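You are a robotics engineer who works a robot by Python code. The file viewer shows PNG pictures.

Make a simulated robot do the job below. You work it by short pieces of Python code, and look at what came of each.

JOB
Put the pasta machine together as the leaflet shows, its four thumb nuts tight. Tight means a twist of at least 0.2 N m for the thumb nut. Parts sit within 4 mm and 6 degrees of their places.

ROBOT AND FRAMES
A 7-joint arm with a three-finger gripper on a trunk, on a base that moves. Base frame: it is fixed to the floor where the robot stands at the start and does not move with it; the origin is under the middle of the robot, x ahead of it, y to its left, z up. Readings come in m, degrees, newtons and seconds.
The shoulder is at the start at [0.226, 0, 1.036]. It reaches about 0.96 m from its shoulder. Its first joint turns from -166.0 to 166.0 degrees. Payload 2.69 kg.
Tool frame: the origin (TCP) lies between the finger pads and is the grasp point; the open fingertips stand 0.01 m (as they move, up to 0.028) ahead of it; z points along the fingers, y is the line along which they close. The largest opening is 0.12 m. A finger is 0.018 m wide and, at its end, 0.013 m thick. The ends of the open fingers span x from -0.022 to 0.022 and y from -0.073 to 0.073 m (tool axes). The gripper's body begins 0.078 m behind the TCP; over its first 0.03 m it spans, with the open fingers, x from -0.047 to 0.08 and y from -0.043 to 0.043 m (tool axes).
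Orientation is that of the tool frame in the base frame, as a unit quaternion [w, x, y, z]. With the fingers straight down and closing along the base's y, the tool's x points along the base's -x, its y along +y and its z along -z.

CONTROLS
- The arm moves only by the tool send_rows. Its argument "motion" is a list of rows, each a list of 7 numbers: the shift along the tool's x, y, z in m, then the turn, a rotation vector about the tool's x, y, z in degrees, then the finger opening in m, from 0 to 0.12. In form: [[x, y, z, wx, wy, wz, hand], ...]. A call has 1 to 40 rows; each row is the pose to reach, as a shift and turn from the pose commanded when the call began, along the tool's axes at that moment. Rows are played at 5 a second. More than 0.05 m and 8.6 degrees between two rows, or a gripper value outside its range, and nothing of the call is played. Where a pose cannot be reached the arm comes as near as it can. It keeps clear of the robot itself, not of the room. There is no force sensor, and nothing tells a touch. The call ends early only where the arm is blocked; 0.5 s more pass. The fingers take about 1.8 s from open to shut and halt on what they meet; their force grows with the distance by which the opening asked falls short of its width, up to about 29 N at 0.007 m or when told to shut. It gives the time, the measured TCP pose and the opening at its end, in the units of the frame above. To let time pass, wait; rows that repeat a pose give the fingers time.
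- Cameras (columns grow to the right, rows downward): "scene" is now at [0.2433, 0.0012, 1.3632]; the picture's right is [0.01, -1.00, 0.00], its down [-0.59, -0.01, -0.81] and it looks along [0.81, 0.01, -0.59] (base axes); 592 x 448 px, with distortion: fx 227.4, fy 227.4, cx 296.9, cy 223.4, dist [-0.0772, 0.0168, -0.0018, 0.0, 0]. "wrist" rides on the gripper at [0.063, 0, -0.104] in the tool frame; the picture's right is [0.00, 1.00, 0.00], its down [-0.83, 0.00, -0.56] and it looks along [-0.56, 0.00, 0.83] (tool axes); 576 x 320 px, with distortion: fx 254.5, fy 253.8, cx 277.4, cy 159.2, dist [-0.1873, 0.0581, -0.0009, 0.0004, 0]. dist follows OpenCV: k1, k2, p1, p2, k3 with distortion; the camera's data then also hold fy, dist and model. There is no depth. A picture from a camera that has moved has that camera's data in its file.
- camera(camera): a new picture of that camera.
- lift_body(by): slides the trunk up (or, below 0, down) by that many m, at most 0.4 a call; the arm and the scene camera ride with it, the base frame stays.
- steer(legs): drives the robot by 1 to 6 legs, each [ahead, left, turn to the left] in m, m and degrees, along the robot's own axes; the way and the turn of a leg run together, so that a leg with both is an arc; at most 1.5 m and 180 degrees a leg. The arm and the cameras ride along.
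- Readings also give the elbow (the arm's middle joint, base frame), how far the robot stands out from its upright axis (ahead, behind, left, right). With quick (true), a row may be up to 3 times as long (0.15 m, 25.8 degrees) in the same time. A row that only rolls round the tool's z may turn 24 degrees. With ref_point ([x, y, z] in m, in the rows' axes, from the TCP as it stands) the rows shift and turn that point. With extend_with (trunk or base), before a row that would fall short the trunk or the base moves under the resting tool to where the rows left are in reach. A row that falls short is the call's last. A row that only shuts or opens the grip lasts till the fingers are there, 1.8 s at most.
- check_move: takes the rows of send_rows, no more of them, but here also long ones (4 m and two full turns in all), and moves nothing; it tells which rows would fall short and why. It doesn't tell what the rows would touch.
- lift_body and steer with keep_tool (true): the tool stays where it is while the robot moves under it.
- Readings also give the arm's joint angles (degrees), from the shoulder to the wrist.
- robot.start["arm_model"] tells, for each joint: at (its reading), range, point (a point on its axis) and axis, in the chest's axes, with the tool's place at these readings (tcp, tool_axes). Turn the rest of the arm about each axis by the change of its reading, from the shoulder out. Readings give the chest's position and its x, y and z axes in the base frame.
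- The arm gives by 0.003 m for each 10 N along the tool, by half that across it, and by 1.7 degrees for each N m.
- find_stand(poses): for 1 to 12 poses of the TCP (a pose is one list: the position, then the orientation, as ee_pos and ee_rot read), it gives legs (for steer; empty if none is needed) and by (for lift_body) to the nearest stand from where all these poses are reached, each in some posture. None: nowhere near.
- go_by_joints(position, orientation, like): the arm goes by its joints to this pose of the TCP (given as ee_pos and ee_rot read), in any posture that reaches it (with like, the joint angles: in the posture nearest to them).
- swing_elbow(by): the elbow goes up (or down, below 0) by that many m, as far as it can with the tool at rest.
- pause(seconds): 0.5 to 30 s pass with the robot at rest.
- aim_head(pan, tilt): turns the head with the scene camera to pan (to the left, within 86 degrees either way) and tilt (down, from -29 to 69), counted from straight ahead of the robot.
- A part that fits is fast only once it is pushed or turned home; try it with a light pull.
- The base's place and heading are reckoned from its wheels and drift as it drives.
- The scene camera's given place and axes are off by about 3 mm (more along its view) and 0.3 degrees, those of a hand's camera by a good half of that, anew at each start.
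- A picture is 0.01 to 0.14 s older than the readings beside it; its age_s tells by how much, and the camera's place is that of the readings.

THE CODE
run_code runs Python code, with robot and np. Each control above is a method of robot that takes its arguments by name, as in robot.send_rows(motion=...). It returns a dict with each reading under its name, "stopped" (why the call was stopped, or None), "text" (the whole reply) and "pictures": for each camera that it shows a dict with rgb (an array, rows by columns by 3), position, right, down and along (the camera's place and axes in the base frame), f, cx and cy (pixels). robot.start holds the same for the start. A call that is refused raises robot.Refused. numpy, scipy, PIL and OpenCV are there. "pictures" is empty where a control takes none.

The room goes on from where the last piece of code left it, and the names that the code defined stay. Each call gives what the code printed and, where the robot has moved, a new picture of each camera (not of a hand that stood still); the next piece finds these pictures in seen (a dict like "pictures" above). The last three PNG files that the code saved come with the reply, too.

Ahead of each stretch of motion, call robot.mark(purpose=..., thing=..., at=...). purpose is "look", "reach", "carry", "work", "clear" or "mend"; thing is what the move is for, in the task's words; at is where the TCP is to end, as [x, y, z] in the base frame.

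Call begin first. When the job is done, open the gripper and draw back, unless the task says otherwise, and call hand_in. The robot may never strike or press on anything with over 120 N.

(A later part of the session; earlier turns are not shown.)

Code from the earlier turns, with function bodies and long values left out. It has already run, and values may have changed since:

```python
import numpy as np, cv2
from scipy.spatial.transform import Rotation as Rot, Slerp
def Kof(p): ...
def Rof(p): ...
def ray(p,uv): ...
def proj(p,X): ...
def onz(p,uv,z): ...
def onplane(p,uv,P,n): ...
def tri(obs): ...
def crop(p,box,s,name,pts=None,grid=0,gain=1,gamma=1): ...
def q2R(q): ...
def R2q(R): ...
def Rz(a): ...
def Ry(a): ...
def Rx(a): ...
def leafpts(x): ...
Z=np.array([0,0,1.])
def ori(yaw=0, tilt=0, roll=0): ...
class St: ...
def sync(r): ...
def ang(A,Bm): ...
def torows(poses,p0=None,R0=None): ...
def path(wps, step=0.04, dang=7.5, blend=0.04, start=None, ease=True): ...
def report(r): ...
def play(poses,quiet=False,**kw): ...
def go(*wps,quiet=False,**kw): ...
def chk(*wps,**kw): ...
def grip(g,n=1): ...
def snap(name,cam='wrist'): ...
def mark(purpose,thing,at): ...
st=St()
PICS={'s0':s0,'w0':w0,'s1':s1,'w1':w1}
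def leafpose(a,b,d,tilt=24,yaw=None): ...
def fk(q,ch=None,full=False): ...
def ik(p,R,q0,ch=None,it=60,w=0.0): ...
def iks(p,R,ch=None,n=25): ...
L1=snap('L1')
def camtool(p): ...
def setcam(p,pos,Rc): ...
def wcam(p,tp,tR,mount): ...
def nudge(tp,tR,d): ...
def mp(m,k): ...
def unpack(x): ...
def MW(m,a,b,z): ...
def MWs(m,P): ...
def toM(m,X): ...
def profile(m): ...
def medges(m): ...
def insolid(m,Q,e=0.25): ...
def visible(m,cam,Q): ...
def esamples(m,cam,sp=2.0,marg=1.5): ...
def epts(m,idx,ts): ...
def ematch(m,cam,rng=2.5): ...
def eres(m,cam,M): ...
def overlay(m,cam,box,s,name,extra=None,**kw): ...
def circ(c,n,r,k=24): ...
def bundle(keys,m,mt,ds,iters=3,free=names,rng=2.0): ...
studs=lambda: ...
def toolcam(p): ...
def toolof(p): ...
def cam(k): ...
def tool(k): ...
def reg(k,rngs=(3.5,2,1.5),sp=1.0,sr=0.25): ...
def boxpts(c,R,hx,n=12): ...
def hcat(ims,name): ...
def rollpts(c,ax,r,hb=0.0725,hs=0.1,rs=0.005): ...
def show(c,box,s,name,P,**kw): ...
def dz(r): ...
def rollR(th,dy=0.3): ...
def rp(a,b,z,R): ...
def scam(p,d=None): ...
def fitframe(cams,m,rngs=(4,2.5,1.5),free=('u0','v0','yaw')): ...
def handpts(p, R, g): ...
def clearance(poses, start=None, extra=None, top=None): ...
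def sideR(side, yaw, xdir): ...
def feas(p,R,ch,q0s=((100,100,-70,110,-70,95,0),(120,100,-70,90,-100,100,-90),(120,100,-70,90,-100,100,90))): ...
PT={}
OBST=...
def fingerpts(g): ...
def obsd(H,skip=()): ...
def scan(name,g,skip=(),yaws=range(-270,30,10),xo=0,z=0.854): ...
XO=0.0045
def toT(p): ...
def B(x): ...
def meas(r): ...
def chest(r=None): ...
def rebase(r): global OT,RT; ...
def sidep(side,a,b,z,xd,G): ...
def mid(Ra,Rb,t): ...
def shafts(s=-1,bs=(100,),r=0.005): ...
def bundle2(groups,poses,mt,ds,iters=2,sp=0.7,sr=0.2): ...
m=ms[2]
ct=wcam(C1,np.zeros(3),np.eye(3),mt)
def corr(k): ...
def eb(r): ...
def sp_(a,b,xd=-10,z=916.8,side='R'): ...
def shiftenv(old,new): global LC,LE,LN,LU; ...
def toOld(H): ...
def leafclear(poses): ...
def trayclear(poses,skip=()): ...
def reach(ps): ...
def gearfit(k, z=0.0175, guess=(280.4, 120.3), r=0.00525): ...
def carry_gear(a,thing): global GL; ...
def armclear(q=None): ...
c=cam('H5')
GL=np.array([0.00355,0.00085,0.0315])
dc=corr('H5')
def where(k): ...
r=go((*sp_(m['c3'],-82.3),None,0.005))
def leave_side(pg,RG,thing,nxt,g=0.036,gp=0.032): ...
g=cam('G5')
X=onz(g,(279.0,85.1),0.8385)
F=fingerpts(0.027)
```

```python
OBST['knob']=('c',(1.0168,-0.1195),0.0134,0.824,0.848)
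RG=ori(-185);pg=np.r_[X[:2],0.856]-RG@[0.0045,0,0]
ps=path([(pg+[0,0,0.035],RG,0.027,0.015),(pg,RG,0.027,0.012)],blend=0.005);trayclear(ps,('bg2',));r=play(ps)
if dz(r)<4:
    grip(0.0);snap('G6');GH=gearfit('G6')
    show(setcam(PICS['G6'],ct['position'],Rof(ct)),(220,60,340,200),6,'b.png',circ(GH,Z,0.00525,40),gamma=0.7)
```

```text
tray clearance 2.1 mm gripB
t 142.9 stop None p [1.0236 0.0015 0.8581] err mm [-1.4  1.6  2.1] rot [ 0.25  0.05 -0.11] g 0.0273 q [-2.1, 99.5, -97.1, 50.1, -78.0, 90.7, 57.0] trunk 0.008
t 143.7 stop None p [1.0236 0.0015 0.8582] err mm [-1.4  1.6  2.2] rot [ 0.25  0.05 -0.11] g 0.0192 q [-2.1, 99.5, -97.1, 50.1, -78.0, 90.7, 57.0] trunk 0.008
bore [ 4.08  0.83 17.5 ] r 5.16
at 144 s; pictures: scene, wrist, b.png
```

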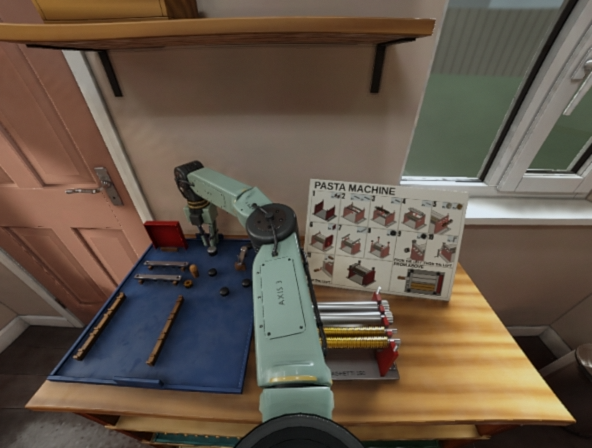

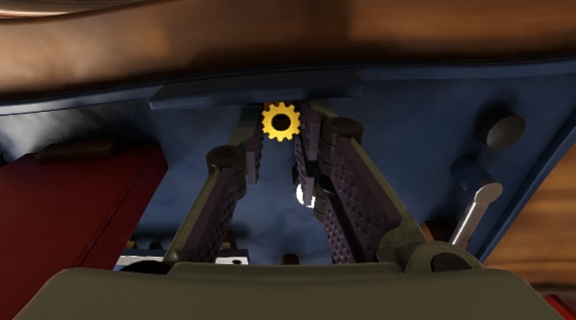

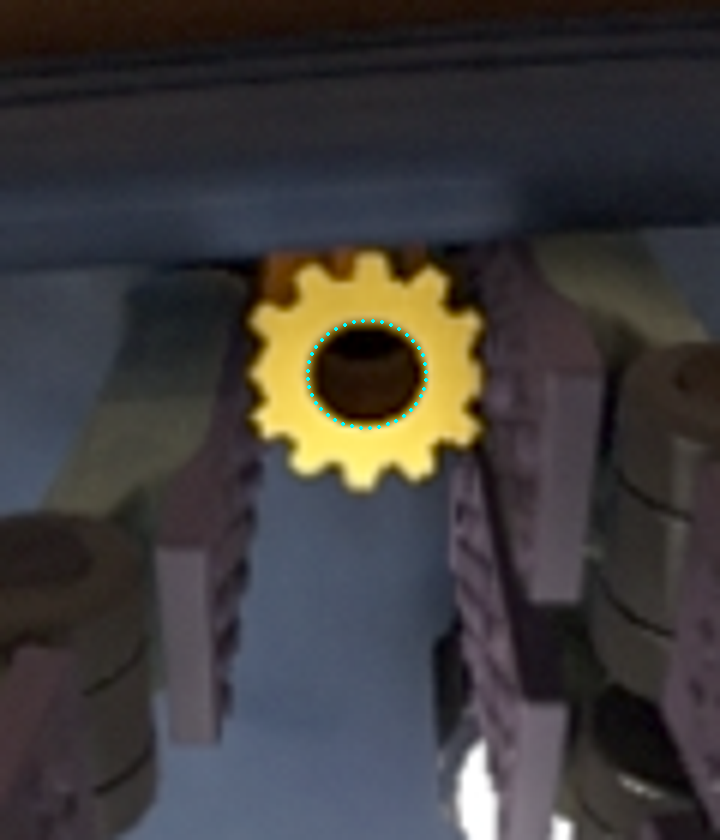

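```python
def simq(ps,show_=True):
    q=np.array(st.r['joint angles']);Q=[];el=[]
    for p_,R_,g_ in ps:
        q,e,pts=ik(p_,R_,q,it=12);Q.append(q);el.append(pts[3])
    Q=np.array(Q)
    if show_: print('q min',Q.min(0).round(),'max',Q.max(0).round(),'end',Q[-1].round(),'elbow',el[-1].round(2),'low',round(np.array(el)[:,2].min(),2))
    return Q
def fwd(R,a):
    ax=np.cross(R[:,2],[1,0,0.]);return Rot.from_rotvec(ax/np.linalg.norm(ax)*np.radians(a)).as_matrix()@R
def carry_gear(a,thing,xd=-10):
    global GL
    GL=np.array([GH[0]-0.0002,GH[1],0.0315]);p,R=sidep('R',a,-118,916.8,xd,GL);R0=st.R
    mark('carry',thing,sidep('R',a,-82,916.8,xd,GL)[0])
    wps=[(st.p+[0,0,0.085],None,None),((0.76,-0.28,1.03),fwd(mid(R0,R,0.25),10),None),(MW(m,a-5,-125,1015),fwd(mid(R0,R,0.62),16),None),(p+[0,-0.018,0.025],fwd(mid(R0,R,0.95),5),None),(p,R,None,0.02)]
    ps=path(wps,blend=0.05);G=[GL+[x,y,0] for x in(-.014,.014) for y in(-.014,.014)];Q=simq(ps)
    if min(clearance(ps,extra=G),leafclear(ps))>20 and Q[:,5].max()<113 and reach(ps): play(ps);armclear();return True
del OBST['bg2']
if carry_gear(m['c2'],'bronze gear'):
    snap('H8');reg('H8',sp=2,sr=0.4);c=cam('H8');gearfit('H8')
    overlay(m,c,(220,0,360,210),5,'a.png',shafts(),gamma=0.8)
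```

```text
q min [ -3.  53. -97.  47. -77.  83.  31.] max [108. 110. -51. 130. -28. 115.  74.] end [107.  54. -69.  93. -28. 115.  31.] elbow [ 0.37 -0.6   0.82] low 0.82
clearance to plates/studs 35.2 mm at row 25
leaflet clearance 84 mm
at 144 s; pictures: none, as the robot has not moved
```

```python
a=m['c2'];p,R=sidep('R',a,-118,916.8,-10,GL);R0=st.R
def mk(t1,f1,w1,t2,f2,z2,b2,t3): return [(st.p+[0,0,0.085],None,None),(w1,fwd(mid(R0,R,t1),f1),None),(MW(m,a-5,b2,z2),fwd(mid(R0,R,t2),f2),None),(p+[0,-0.018,0.025],mid(R0,R,t3),None),(p,R,None,0.02)]
for args in[(0.22,0,(0.80,-0.30,1.04),0.6,0,1025,-135,0.95),(0.22,0,(0.80,-0.30,1.04),0.7,0,1025,-160,0.97),(0.05,0,(0.80,-0.30,1.02),0.35,0,1010,-135,0.85),(0.4,0,(0.80,-0.30,1.04),0.85,0,1020,-135,0.98),(0.22,-12,(0.80,-0.30,1.04),0.6,-12,1025,-135,0.95),(0.22,0,(0.88,-0.30,1.04),0.6,0,1025,-135,0.95),(0.6,0,(0.80,-0.25,1.04),0.95,0,1010,-135,1.0)]:
    ps=path(mk(*args),blend=0.05);print(args,len(ps));simq(ps)
```

```text
(0.22, 0, (0.8, -0.3, 1.04), 0.6, 0, 1025, -135, 0.95) 26
q min [ -3.  56. -97.  47. -77.  91.  28.] max [108. 109. -55. 116. -26. 115.  67.] end [108.  56. -72.  93. -27. 114.  28.] elbow [ 0.36 -0.61  0.84] low 0.84
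(0.22, 0, (0.8, -0.3, 1.04), 0.7, 0, 1025, -160, 0.97) 25
q min [ -3.  56. -97.  47. -77.  91.  28.] max [108. 109. -55. 116. -25. 115.  67.] end [108.  56. -72.  93. -27. 114.  28.] elbow [ 0.36 -0.61  0.84] low 0.84
(0.05, 0, (0.8, -0.3, 1.02), 0.35, 0, 1010, -135, 0.85) 28
q min [ -3.  58. -97.  47. -77.  92.  25.] max [109. 112. -56. 121. -26. 115.  68.] end [109.  58. -74.  93. -26. 114.  26.] elbow [ 0.35 -0.61  0.84] low 0.84
(0.4, 0, (0.8, -0.3, 1.04), 0.85, 0, 1020, -135, 0.98) 23
q min [ -3.  55. -97.  47. -77.  86.  30.] max [107. 107. -56. 115. -27. 115.  66.] end [107.  55. -70.  93. -28. 115.  30.] elbow [ 0.36 -0.61  0.83] low 0.83
(0.22, -12, (0.8, -0.3, 1.04), 0.6, -12, 1025, -135, 0.95) 26
q min [ -3.  64. -97.  47. -77.  92.  20.] max [110. 108. -58. 109. -22. 115.  64.] end [110.  64. -81.  93. -22. 111.  20.] elbow [ 0.34 -0.63  0.87] low 0.87
(0.22, 0, (0.88, -0.3, 1.04), 0.6, 0, 1025, -135, 0.95) 26
q min [ -3.  56. -97.  47. -77.  92.  28.] max [108. 109. -57. 109. -26. 115.  62.] end [108.  56. -72.  93. -27. 114.  28.] elbow [ 0.36 -0.61  0.84] low 0.84
(0.6, 0, (0.8, -0.25, 1.04), 0.95, 0, 1010, -135, 1.0) 23
q min [ -3.  54. -97.  47. -77.  78.  30.] max [107. 106. -57. 119. -26. 115.  66.] end [107.  54. -70.  93. -28. 115.  30.] elbow [ 0.36 -0.61  0.83] low 0.83
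at 144 s; pictures: none, as the robot has not moved
```

```python
def carry_gear(a,thing,xd=-10,swing=0.05):
    global GL
    GL=np.array([GH[0]-0.0002,GH[1],0.0315]);p,R=sidep('R',a,-118,916.8,xd,GL);R0=st.R
    mark('carry',thing,sidep('R',a,-82,916.8,xd,GL)[0])
    if st.p[2]<0.9:
        go((st.p+[0,0,0.045],None,None,0.03),(st.p+[-0.025,-0.025,0.10],None,None),blend=0.02,quiet=True)
        if swing: st.r=robot.swing_elbow(by=swing);report(st.r)
    wps=[((0.80,-0.30,1.04),mid(R0,R,0.22),None),(MW(m,a-5,-130,1020),mid(R0,R,0.6),None),(p+[0,-0.018,0.025],mid(R0,R,0.95),None),(p,R,None,0.02)]
    ps=path(wps,blend=0.05);G=[GL+[x,y,0] for x in(-.014,.014) for y in(-.014,.014)];Q=simq(ps)
    if min(clearance(ps,extra=G),leafclear(ps))>20 and armclear(Q[-1])>0.085 and reach(ps): play(ps);armclear();return True
if carry_gear(m['c2'],'bronze gear'):
    snap('H8');reg('H8',sp=2,sr=0.4);c=cam('H8');gearfit('H8')
    overlay(m,c,(220,0,360,210),5,'a.png',shafts(),gamma=0.8)
```

```text
t 146.3 stop None p [ 0.9984 -0.0234  0.9584] err mm [-1.6  1.6  2.4] rot [ 0.25  0.05 -0.11] g 0.0192 q [1.0, 117.9, -112.4, 57.2, -54.6, 88.2, 55.2] trunk 0.008
q min [   7.   66. -111.   65.  -53.   78.   18.] max [111. 124. -66. 117. -21. 112.  60.] end [111.  66. -83.  93. -21. 110.  18.] elbow [ 0.34 -0.63  0.89] low 0.89
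clearance to plates/studs 35.2 mm at row 22
leaflet clearance 84 mm
elbow [ 0.338 -0.632  0.887] arm axis to table 86 mm
23 every row is in reach
t 151.2 stop None p [ 0.6628 -0.5527  0.92  ] err mm [-0.2  1.6  1.7] rot [ 0.11 -0.32  0.22] g 0.0192 q [110.0, 63.7, -80.2, 92.8, -22.1, 111.2, 20.5] trunk 0.008
elbow [ 0.342 -0.628  0.873] arm axis to table 81 mm
reg H8 [ 0.89 -1.31 -0.56  0.16 -0.38 -0.15] 52 mad 0.17 cam-cmd [-0.4  0.8  0.7] ee-cmd [-0.2  1.6  1.7]
bore [ 3.55 -0.07 17.5 ] r 4.41
at 151 s; pictures: scene, wrist, a.png
```

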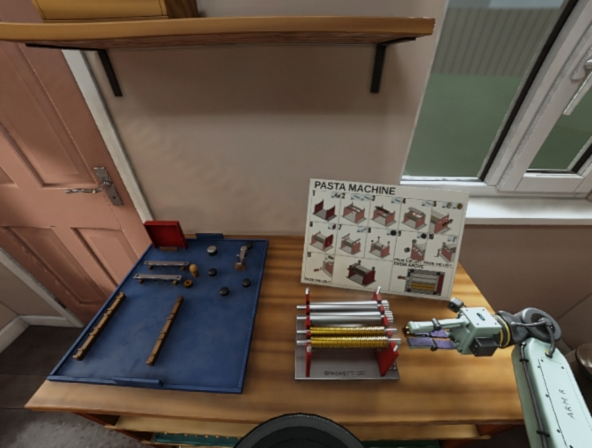

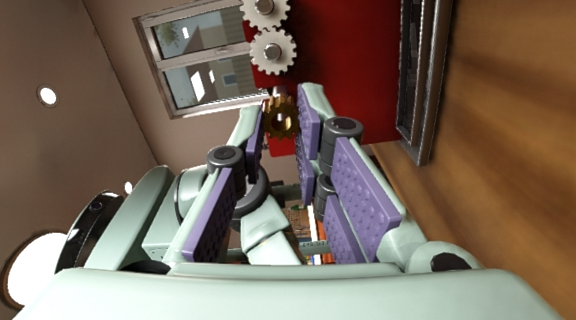

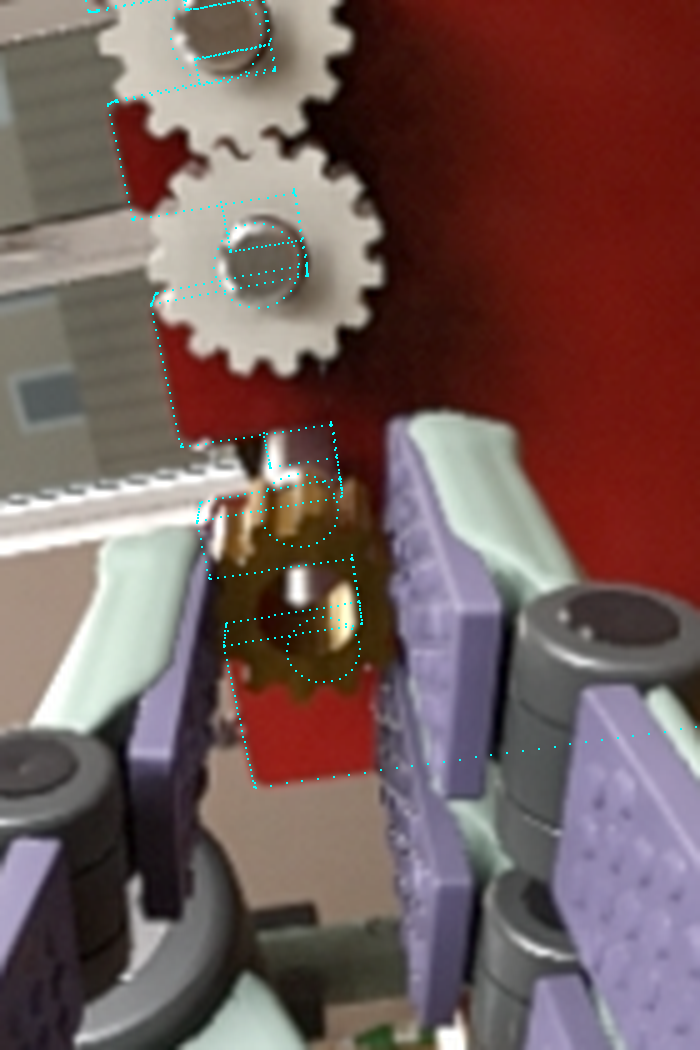

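```python
dc=np.array([-0.0007,0.0008,0.0006])
def push_gear(a,k1,k2,thing,xd=-10):
    mark('work',thing,sp_(a,-82,xd)[0])
    go((*sp_(a,-106,xd),None,0.012),(*sp_(a,-93,xd),None,0.004))
    X=where(k1);ims=[crop(cam(k1),(220,30,360,210),5,None,gamma=0.7)]
    if X[1]>-95:
        go((*sp_(a,-82.3,xd),None,0.005));X=where(k2);ims.append(crop(cam(k2),(220,30,360,210),5,None,gamma=0.7))
    hcat(ims,'b.png');return X
X=push_gear(m['c2'],'H9','H10','bronze gear')
```

```text
t 152.7 stop None p [ 0.6621 -0.5275  0.9208] err mm [-0.3  0.9  1.9] rot [-0.15 -0.28  0.07] g 0.0192 q [111.9, 62.3, -81.3, 98.3, -23.0, 107.9, 21.9] trunk 0.008
reg H9 [ 0.3  -0.79 -0.67 -0.05 -0.29 -0.16] 54 mad 0.14 cam-cmd [-0.7  2.1  0.3] ee-cmd [-0.3  0.9  1.9]
face [-19.88 -93.   916.73]
t 153.7 stop None p [ 0.6617 -0.5189  0.9209] err mm [-0.8 -1.2  2. ] rot [-0.15 -0.28  0.07] g 0.0192 q [112.4, 61.9, -81.6, 100.1, -23.2, 106.7, 22.3] trunk 0.008
reg H10 [-0.58 -0.96 -0.19 -0.08 -0.36 -0.03] 43 mad 0.12 cam-cmd [-1.4 -1.1  1.8] ee-cmd [-0.8 -1.2  2. ]
face [-20.82 -82.47 917.19]
at 154 s; pictures: scene, wrist, b.png
```

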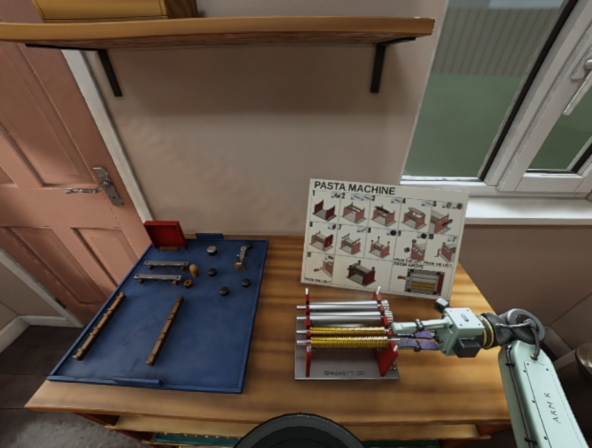

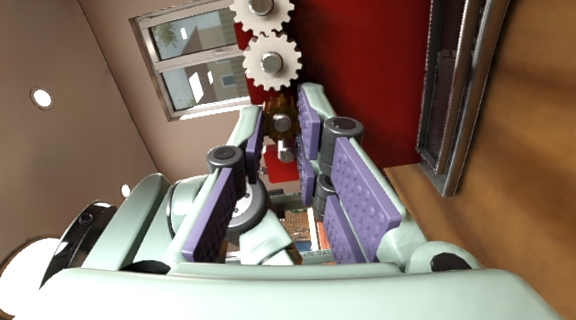

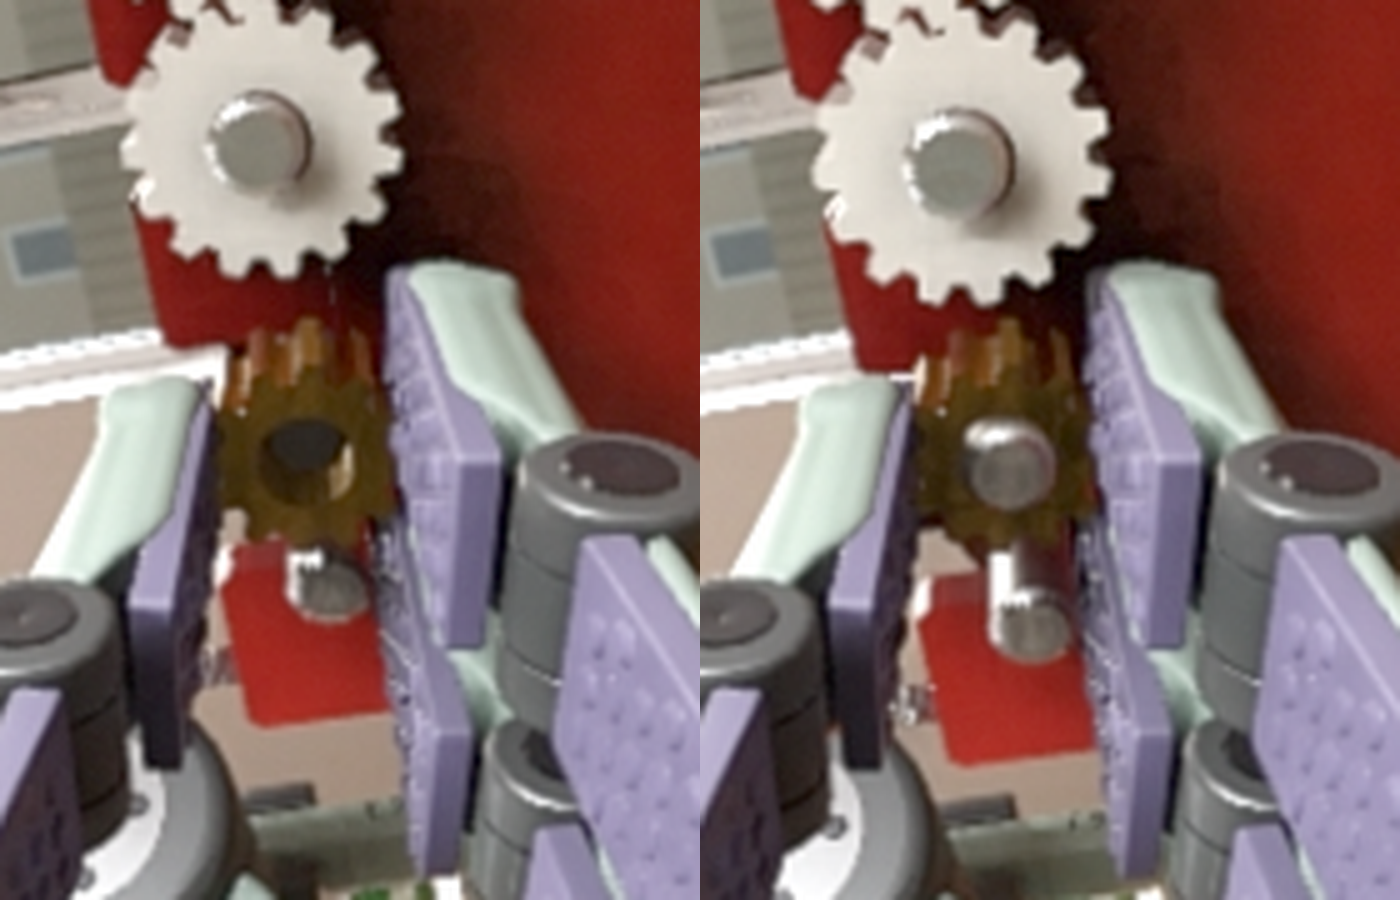

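```python
F=fingerpts(0.027);best=[]
for y in range(-182,-150,3):
    R=ori(y);p=np.r_[PT['bg1'][:2],0.856]-R@[0.0045,0,0];d=obsd(toOld(p+F@R.T),('bg1',));best.append((round(d[0]*1e3,1),y,d[1]))
print(best)
yb=max(best)[1];RG=ori(yb);pg=np.r_[PT['bg1'][:2],0.856]-RG@[XO,0,0]
if leave_side(pg,RG,'bronze gear','bronze gear',g=0.029,gp=0.027):
    snap('G7');show(cam('G7'),(180,0,380,180),6,'a.png',np.vstack([circ(PT['bg1'],Z,r,40) for r in(0.0052,0.0114)]+[circ(np.r_[PT['handle'][:2],0.86],Z,0.0108,40)]),grid=10,gamma=0.7)
```

```text
[(np.float64(-0.2), -182, 'bar1'), (np.float64(1.1), -179, 'bar1'), (np.float64(2.3), -176, 'bar1'), (np.float64(3.5), -173, 'bar1'), (np.float64(4.7), -170, 'bar1'), (np.float64(5.9), -167, 'bar1'), (np.float64(5.8), -164, 'handleb'), (np.float64(4.8), -161, 'handleb'), (np.float64(3.6), -158, 'handleb'), (np.float64(2.4), -155, 'handleb'), (np.float64(1.1), -152, 'handleb')]
clearance to plates/studs 33.9 mm at row 0
leaflet clearance 86 mm
tray clearance 14.7 mm handleb
23 every row is in reach
t 159.7 stop None p [0.8389 0.0127 0.9134] err mm [-2.5  1.9  2.4] rot [ 0.    0.   -0.05] g 0.028 q [11.2, 106.5, -87.5, 94.1, -73.5, 91.2, 70.6] trunk 0.008
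at 160 s; pictures: scene, wrist, a.png
```

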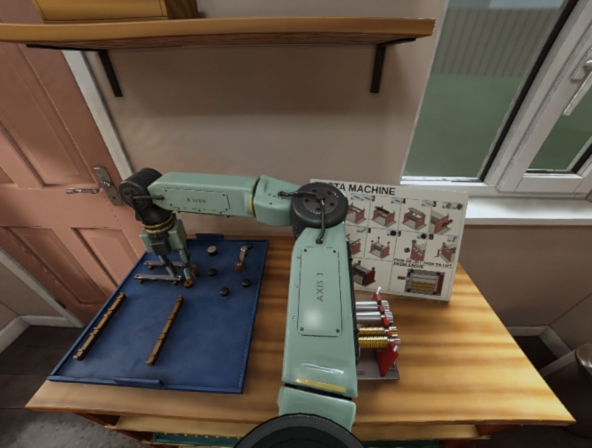

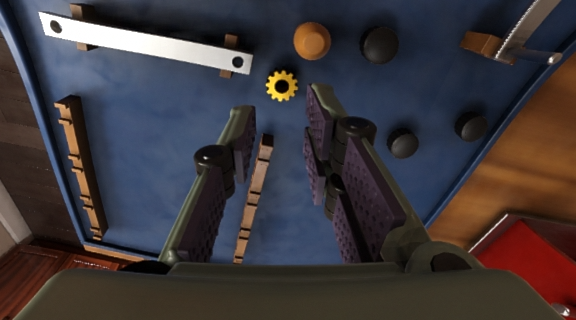

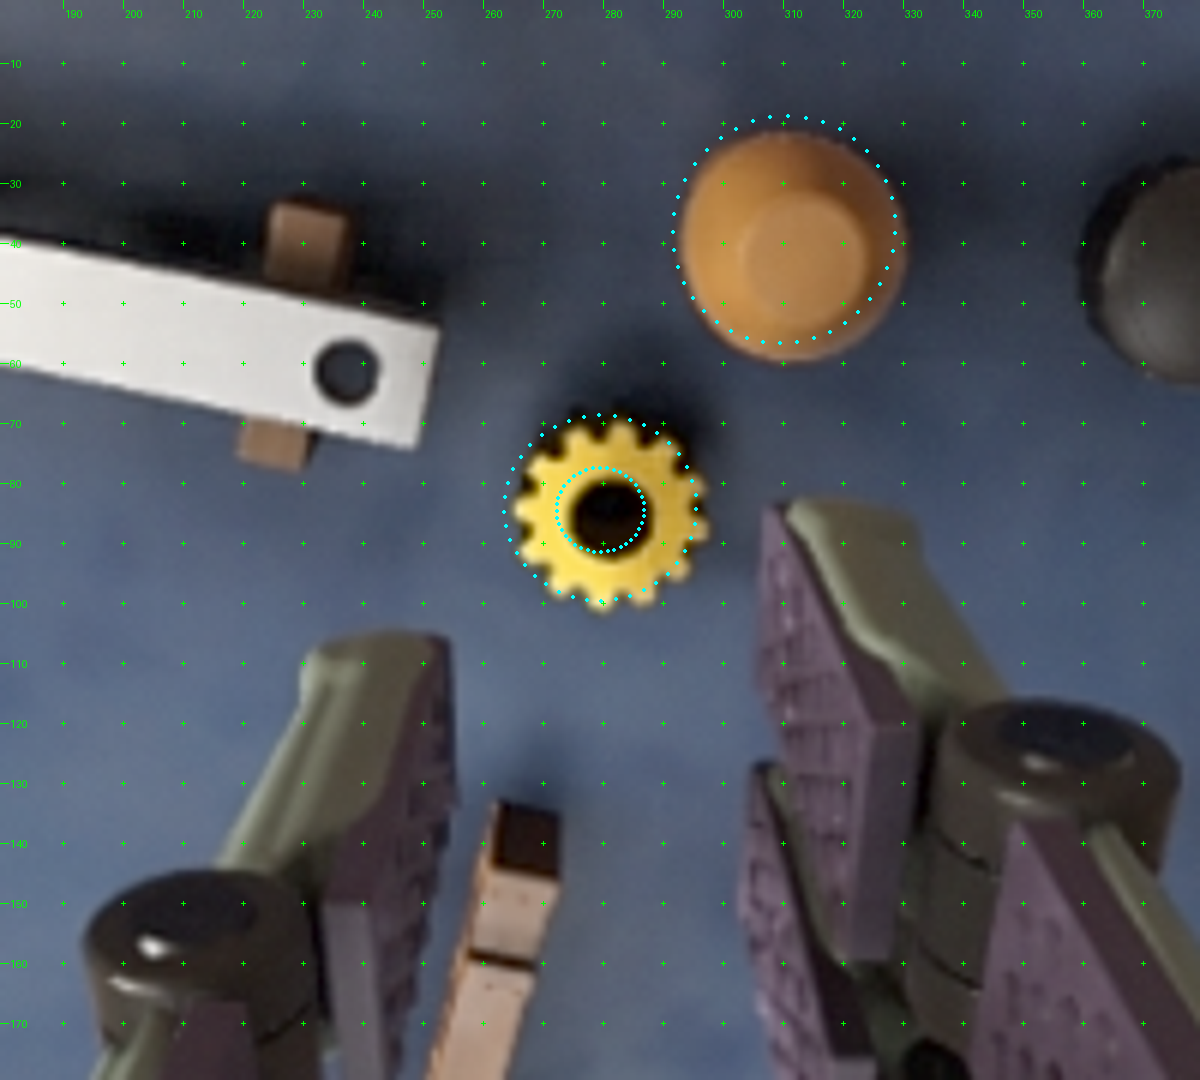

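```python
g=cam('G7');X=onz(g,(281.4,86),0.8385);print(X-PT['bg1'])
pg=np.r_[X[:2],0.856]-RG@[0.0045,0,0]
r=go((pg+[0,0,0.035],RG,0.028,0.02),(pg,RG,0.028,0.015),blend=0.005)
def carry_gear(a,thing,xd=-10):
    global GL
    GL=np.array([GH[0]-0.0002,GH[1],0.0315]);p,R=sidep('R',a,-118,916.8,xd,GL);R0=st.R
    mark('carry',thing,sidep('R',a,-82,916.8,xd,GL)[0])
    wps=[(st.p+[0,0,0.10],None,None),((0.76,-0.28,1.04),fwd(mid(R0,R,0.22),-6),None),(MW(m,a-5,-130,1020),fwd(mid(R0,R,0.6),-6),None),(p+[0,-0.018,0.025],mid(R0,R,0.95),None),(p,R,None,0.02)]
    ps=path(wps,blend=0.04);G=[GL+[x,y,0] for x in(-.014,.014) for y in(-.014,.014)];Q=simq(ps);trayclear(ps[1:],('bg1',))
    if min(clearance(ps,extra=G),leafclear(ps))>20 and armclear(Q[-1])>0.078 and reach(ps): play(ps);armclear();return True
if dz(r)<4.5:
    grip(0.0);snap('G8');GH=gearfit('G8')
    show(setcam(PICS['G8'],ct['position'],Rof(ct)),(220,60,340,200),6,'b.png',circ(GH,Z,0.00525,40),gamma=0.7)
    if carry_gear(m['c1'],'bronze gear'):
        snap('H11');reg('H11',sp=1.2,sr=0.3);c=cam('H11')
        overlay(m,c,(220,0,360,210),5,'a.png',shafts(),gamma=0.8)
```

```text
[-0.0007 -0.0015  0.0002]
t 161.1 stop None p [0.8413 0.0117 0.859 ] err mm [-2.4  2.3  3. ] rot [ 0.    0.   -0.05] g 0.028 q [11.4, 102.8, -91.8, 96.3, -77.6, 86.8, 71.4] trunk 0.008
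t 161.9 stop None p [0.8426 0.0108 0.8597] err mm [-1.2  1.5  3.7] rot [ 0.    0.   -0.05] g 0.0193 q [11.4, 102.8, -91.8, 96.2, -77.6, 86.8, 71.3] trunk 0.008
bore [ 4.04  0.73 17.5 ] r 5.15
q min [ 12.  64. -90.  93. -76.  88.  19.] max [113. 109. -52. 117. -21. 115.  71.] end [113.  64. -82.  94. -22. 112.  20.] elbow [ 0.32 -0.62  0.88] low 0.88
tray clearance 21.4 mm handleb
clearance to plates/studs 35.2 mm at row 23
leaflet clearance 100 mm
elbow [ 0.324 -0.621  0.876] arm axis to table 84 mm
24 every row is in reach
t 167.1 stop None p [ 0.6429 -0.5533  0.9203] err mm [0.4 0.9 2.1] rot [0.02 0.11 0.15] g 0.0193 q [114.2, 70.9, -88.8, 94.9, -18.0, 109.7, 12.9] trunk 0.008
elbow [ 0.314 -0.635  0.915] arm axis to table 99 mm
reg H11 [-0.27  0.6  -0.24  0.03  0.    0.02] 32 mad 0.11 cam-cmd [-1.3  0.6  0.7] ee-cmd [0.4 0.9 2.1]
at 167 s; pictures: scene, wrist, b.png, a.png
```

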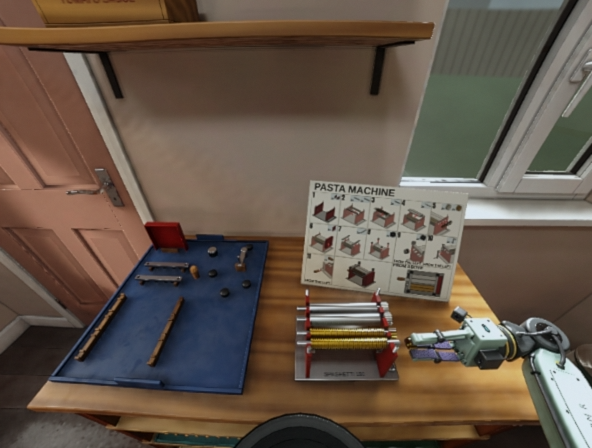

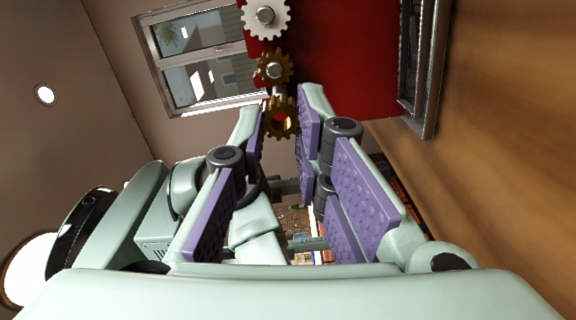

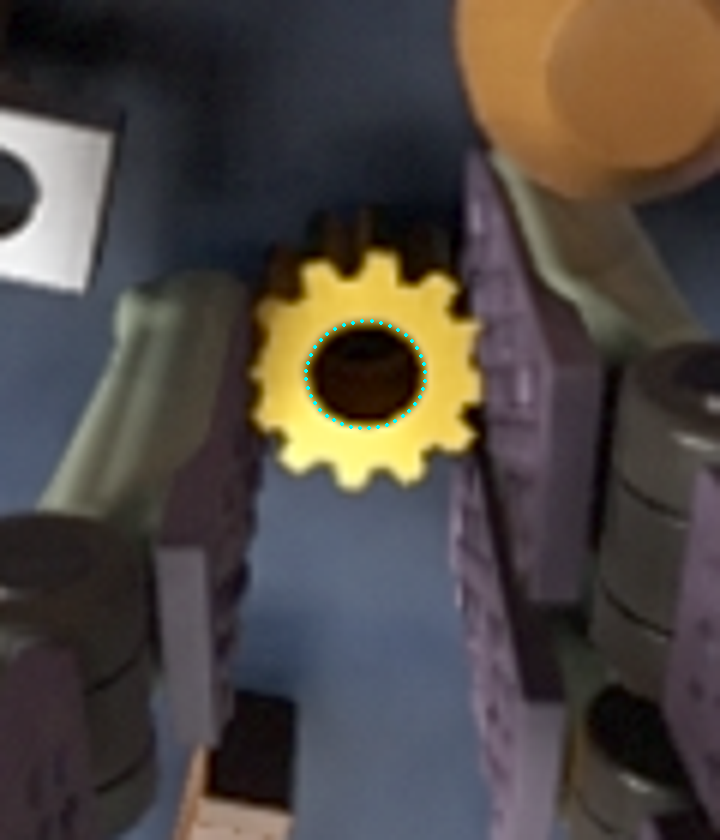

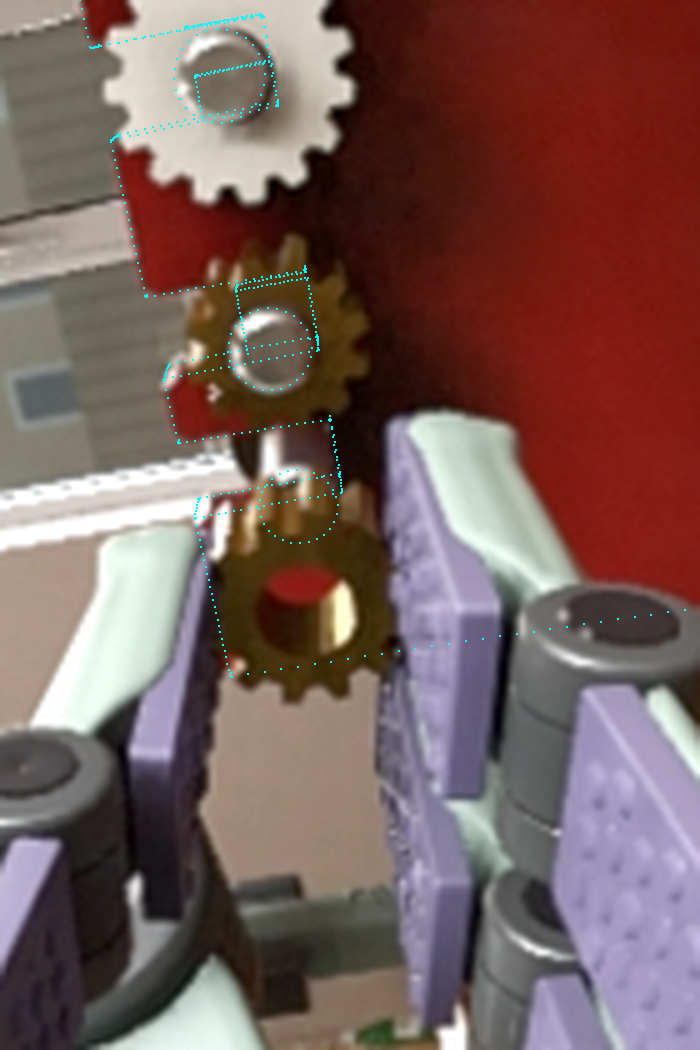

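```python
del OBST['bg1']
GL=np.array([0.0037,0.00075,0.032]);dc=np.array([-0.0001,0.0002,0.0004])
X=push_gear(m['c1'],'H12','H13','bronze gear')
```

```text
t 168.7 stop None p [ 0.643  -0.5282  0.92  ] err mm [0.4 1.2 1.4] rot [-0.24  0.07  0.07] g 0.0193 q [115.7, 71.1, -90.0, 100.1, -17.9, 105.9, 13.4] trunk 0.008
reg H12 [ 0.2   0.36  0.21 -0.06 -0.07  0.03] 36 mad 0.14 cam-cmd [0.2 1.7 1.3] ee-cmd [0.4 1.2 1.4]
face [-39.99 -92.43 917.38]
t 169.6 stop None p [ 0.6422 -0.5171  0.9204] err mm [-0.5  1.7  1.8] rot [-0.08  0.04  0.06] g 0.0193 q [116.3, 70.7, -90.4, 102.0, -18.1, 104.6, 13.7] trunk 0.008
reg H13 [-0.1  -0.11 -0.    0.   -0.09  0.04] 33 mad 0.10 cam-cmd [-0.8  0.1  0.3] ee-cmd [-0.5  1.7  1.8]
face [-40.3  -82.21 917.2 ]
at 170 s; pictures: scene, wrist, b.png
```

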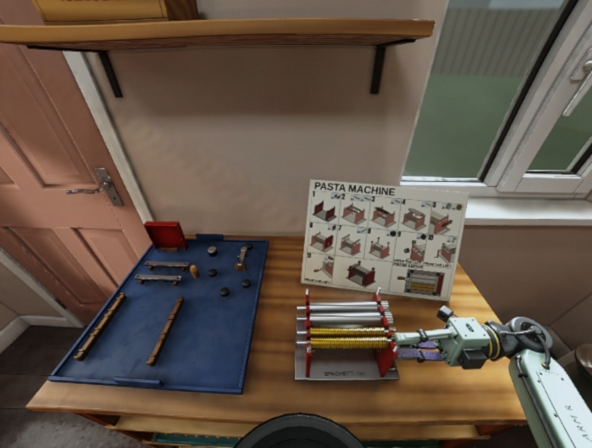

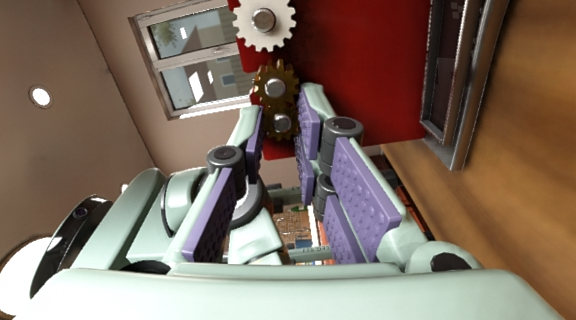

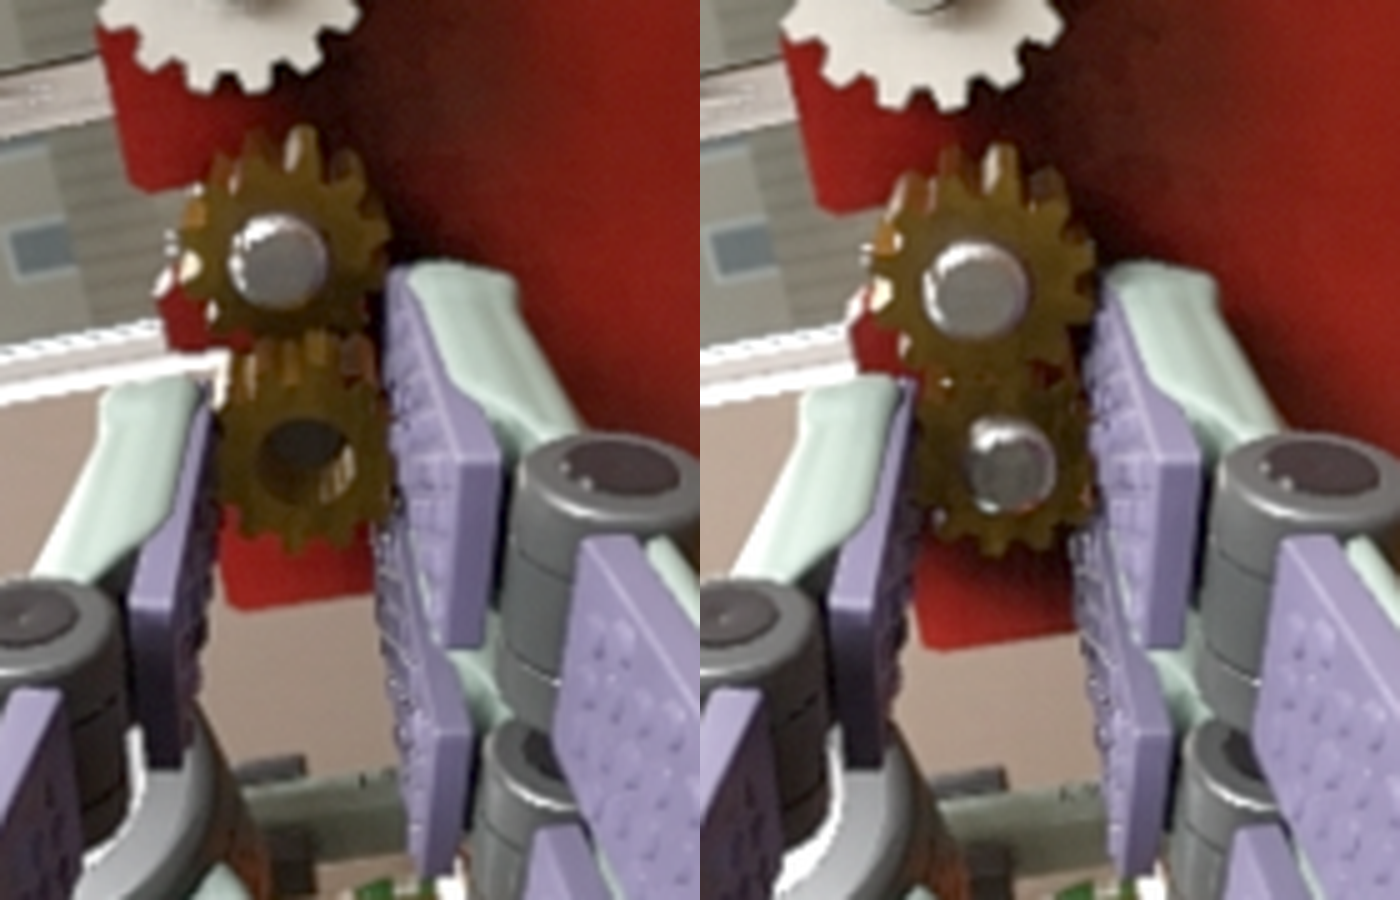

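```python
hcat([crop(cam('H0'),(370,0,450,215),5,None,grid=10,gamma=0.7),crop(cam('H4'),(380,0,460,215),5,None,grid=10,gamma=0.7),crop(cam('H6'),(395,0,495,230),5,None,grid=10,gamma=0.7)],'a.png')
crop(cam('G5'),(0,80,220,260),6,'b.png',grid=10,gamma=0.55)
hcat([crop(L1,(330,45,410,125),9,None).rotate(180),crop(L1,(225,35,310,125),9,None).rotate(180)],'c.png')
```

```text
at 170 s; pictures: a.png, b.png, c.png
```

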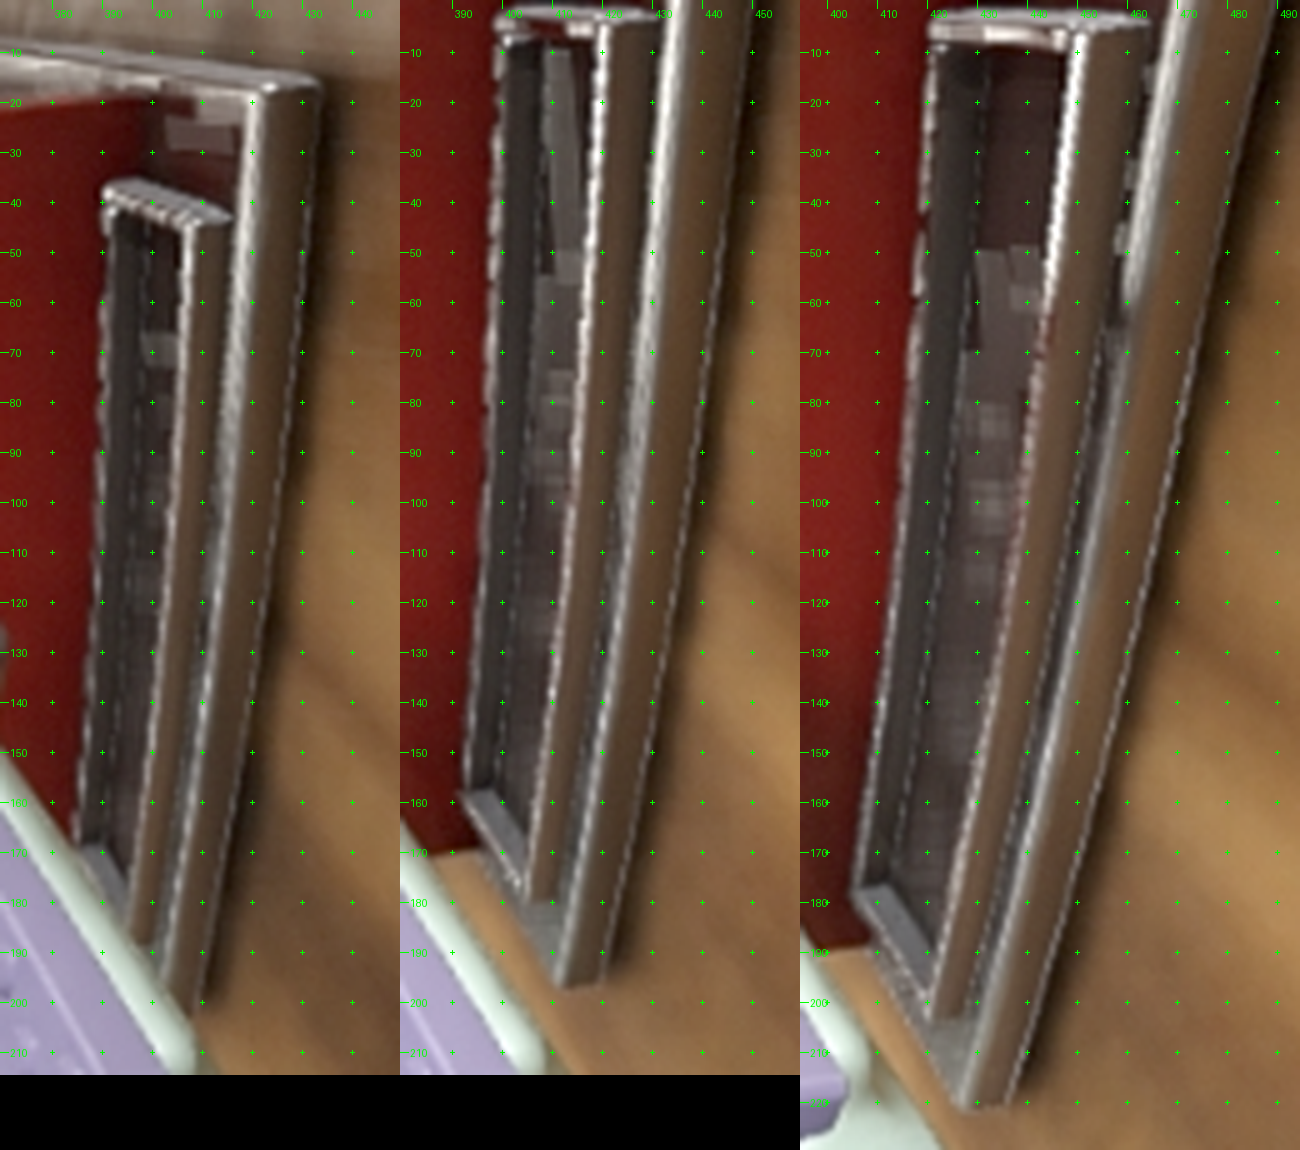

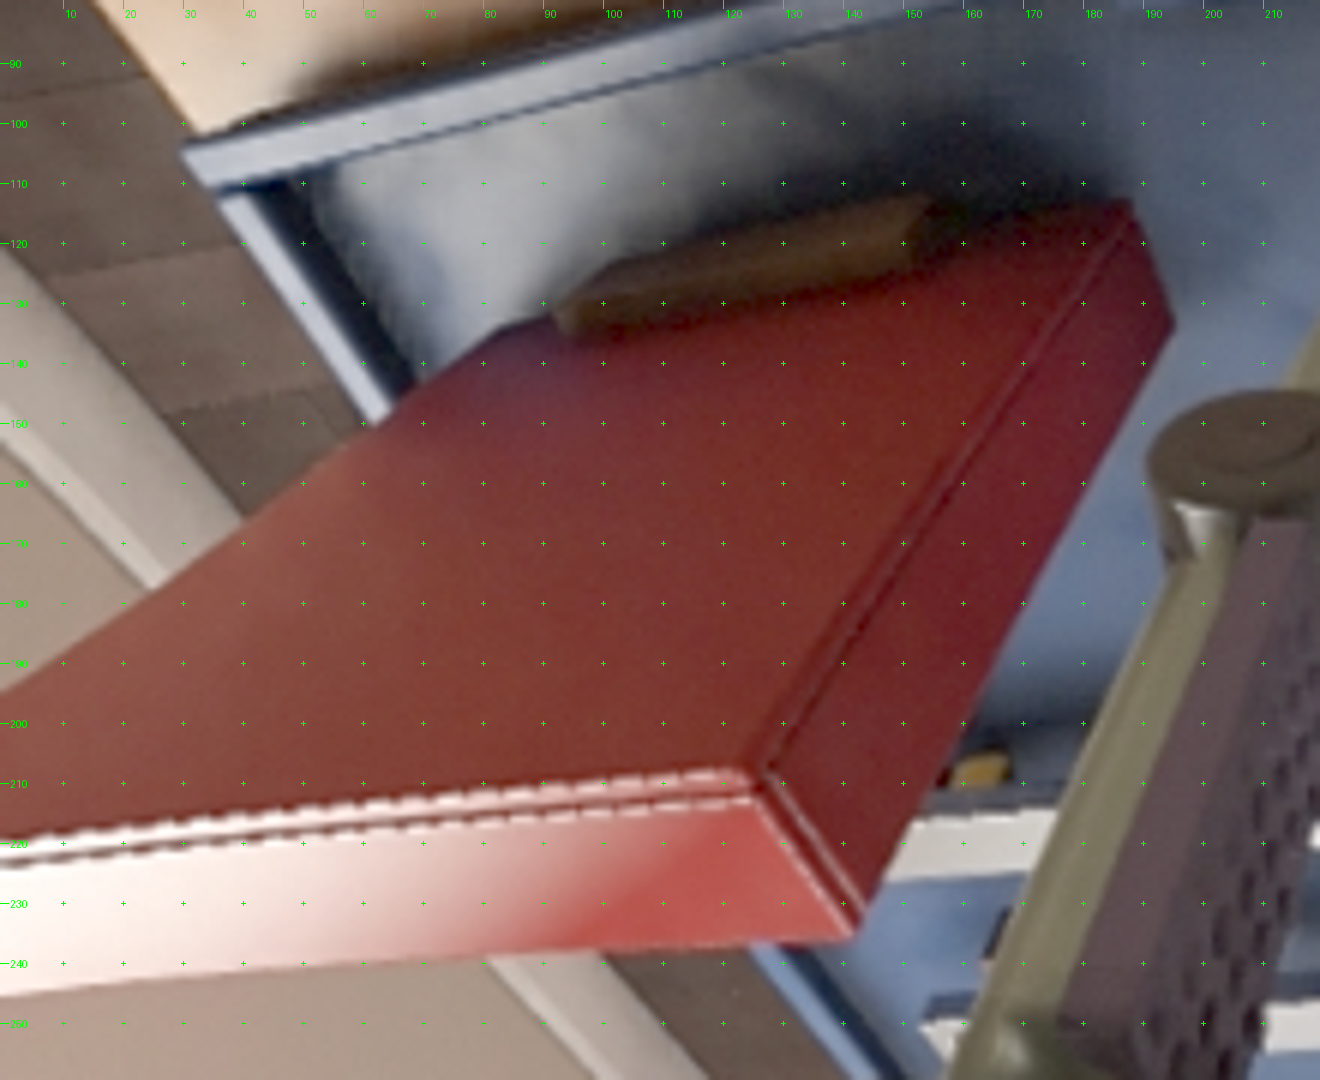

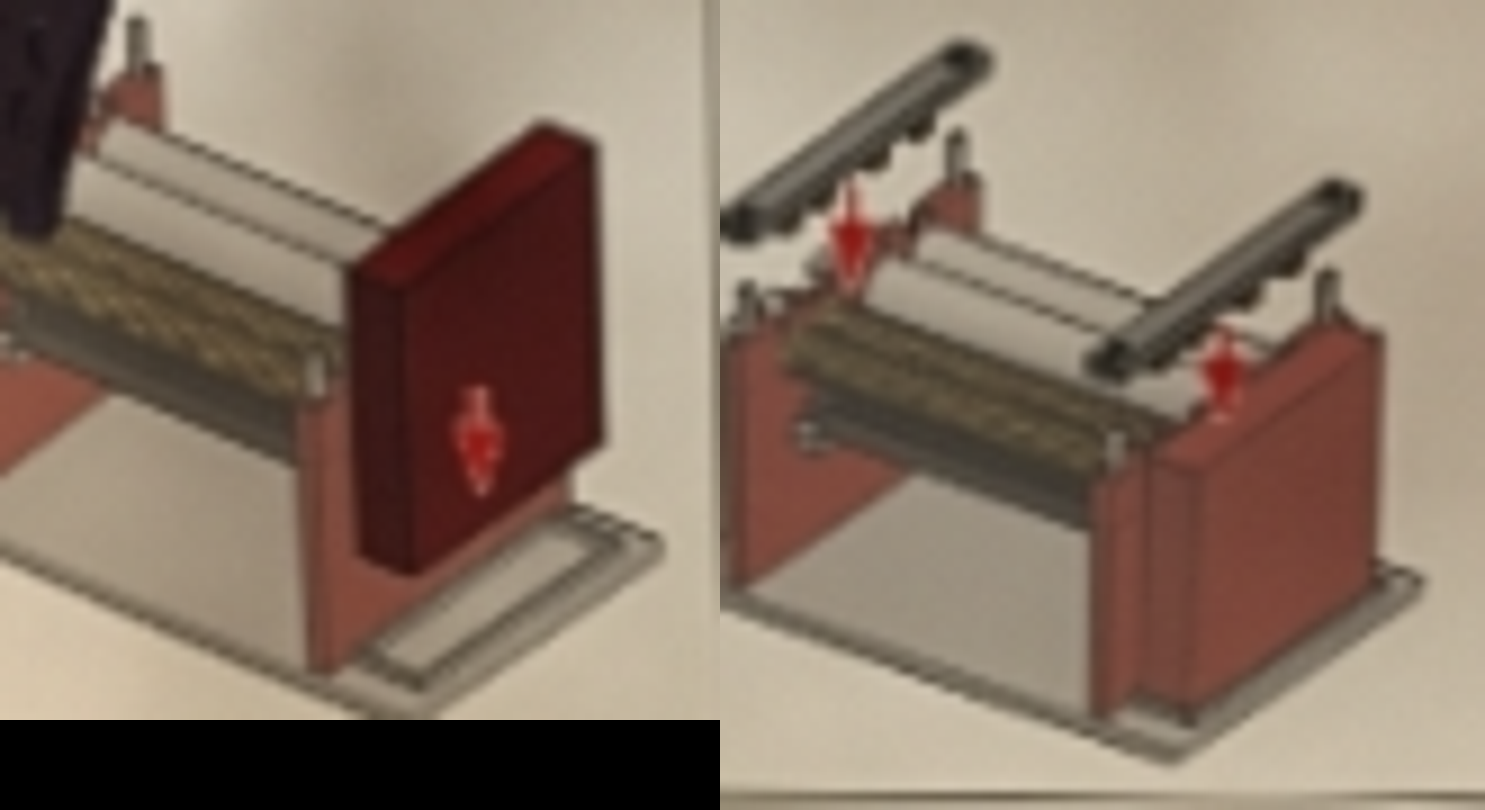

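```python
h0,h4,h6=cam('H0'),cam('H4'),cam('H6')
for n,obs in dict(rear_in=[(h0,(390.3,37.5)),(h4,(397,3.5)),(h6,(420.3,4.5))],rear_out=[(h0,(407,43.8)),(h4,(420,5)),(h6,(450.5,6.5))],front_in=[(h0,(384.5,169.5)),(h4,(391.5,159)),(h6,(404.5,178))],front_out=[(h4,(405,179)),(h6,(420.5,202.5))]).items():
    X,e=tri(obs);print(n,toM(m,X).round(1),e.round(1),[toM(m,onz(c_,uv,0.8335)).round(1)[:2] for c_,uv in obs])
crop(cam('G3'),(0,110,130,270),7,'a.png',grid=10,gamma=0.55)
crop(cam('G6'),(0,120,180,280),6,'b.png',grid=10,gamma=0.55)
s15=snap('s15','scene');hcat([crop(s15,(135,210,200,262),11,None,grid=10,gamma=0.7),crop(PICS['s3'],(170,208,230,255),11,None,grid=10,gamma=0.7)],'c.png')
```

```text
rear_in [ 59.3 -84.8 833.8] [0.7 1.3 0.6] [array([ 59.5, -85.2]), array([ 59.1, -82.1]), array([ 59.3, -84.7])]
rear_out [  59.  -110.   832.5] [0.2 0.3 0.3] [array([  59.6, -112.2]), array([  59.1, -111.7]), array([  59.1, -111.9])]
front_in [-59.6 -83.1 832.2] [0.3 0.3 0.3] [array([-56.5, -87. ]), array([-57.4, -85.7]), array([-57.7, -85.4])]
front_out [ -57.7 -112.5  832.9] [0.2 0.2] [array([ -56.5, -113.8]), array([ -57. , -113.2])]
at 170 s; pictures: a.png, b.png, c.png
```

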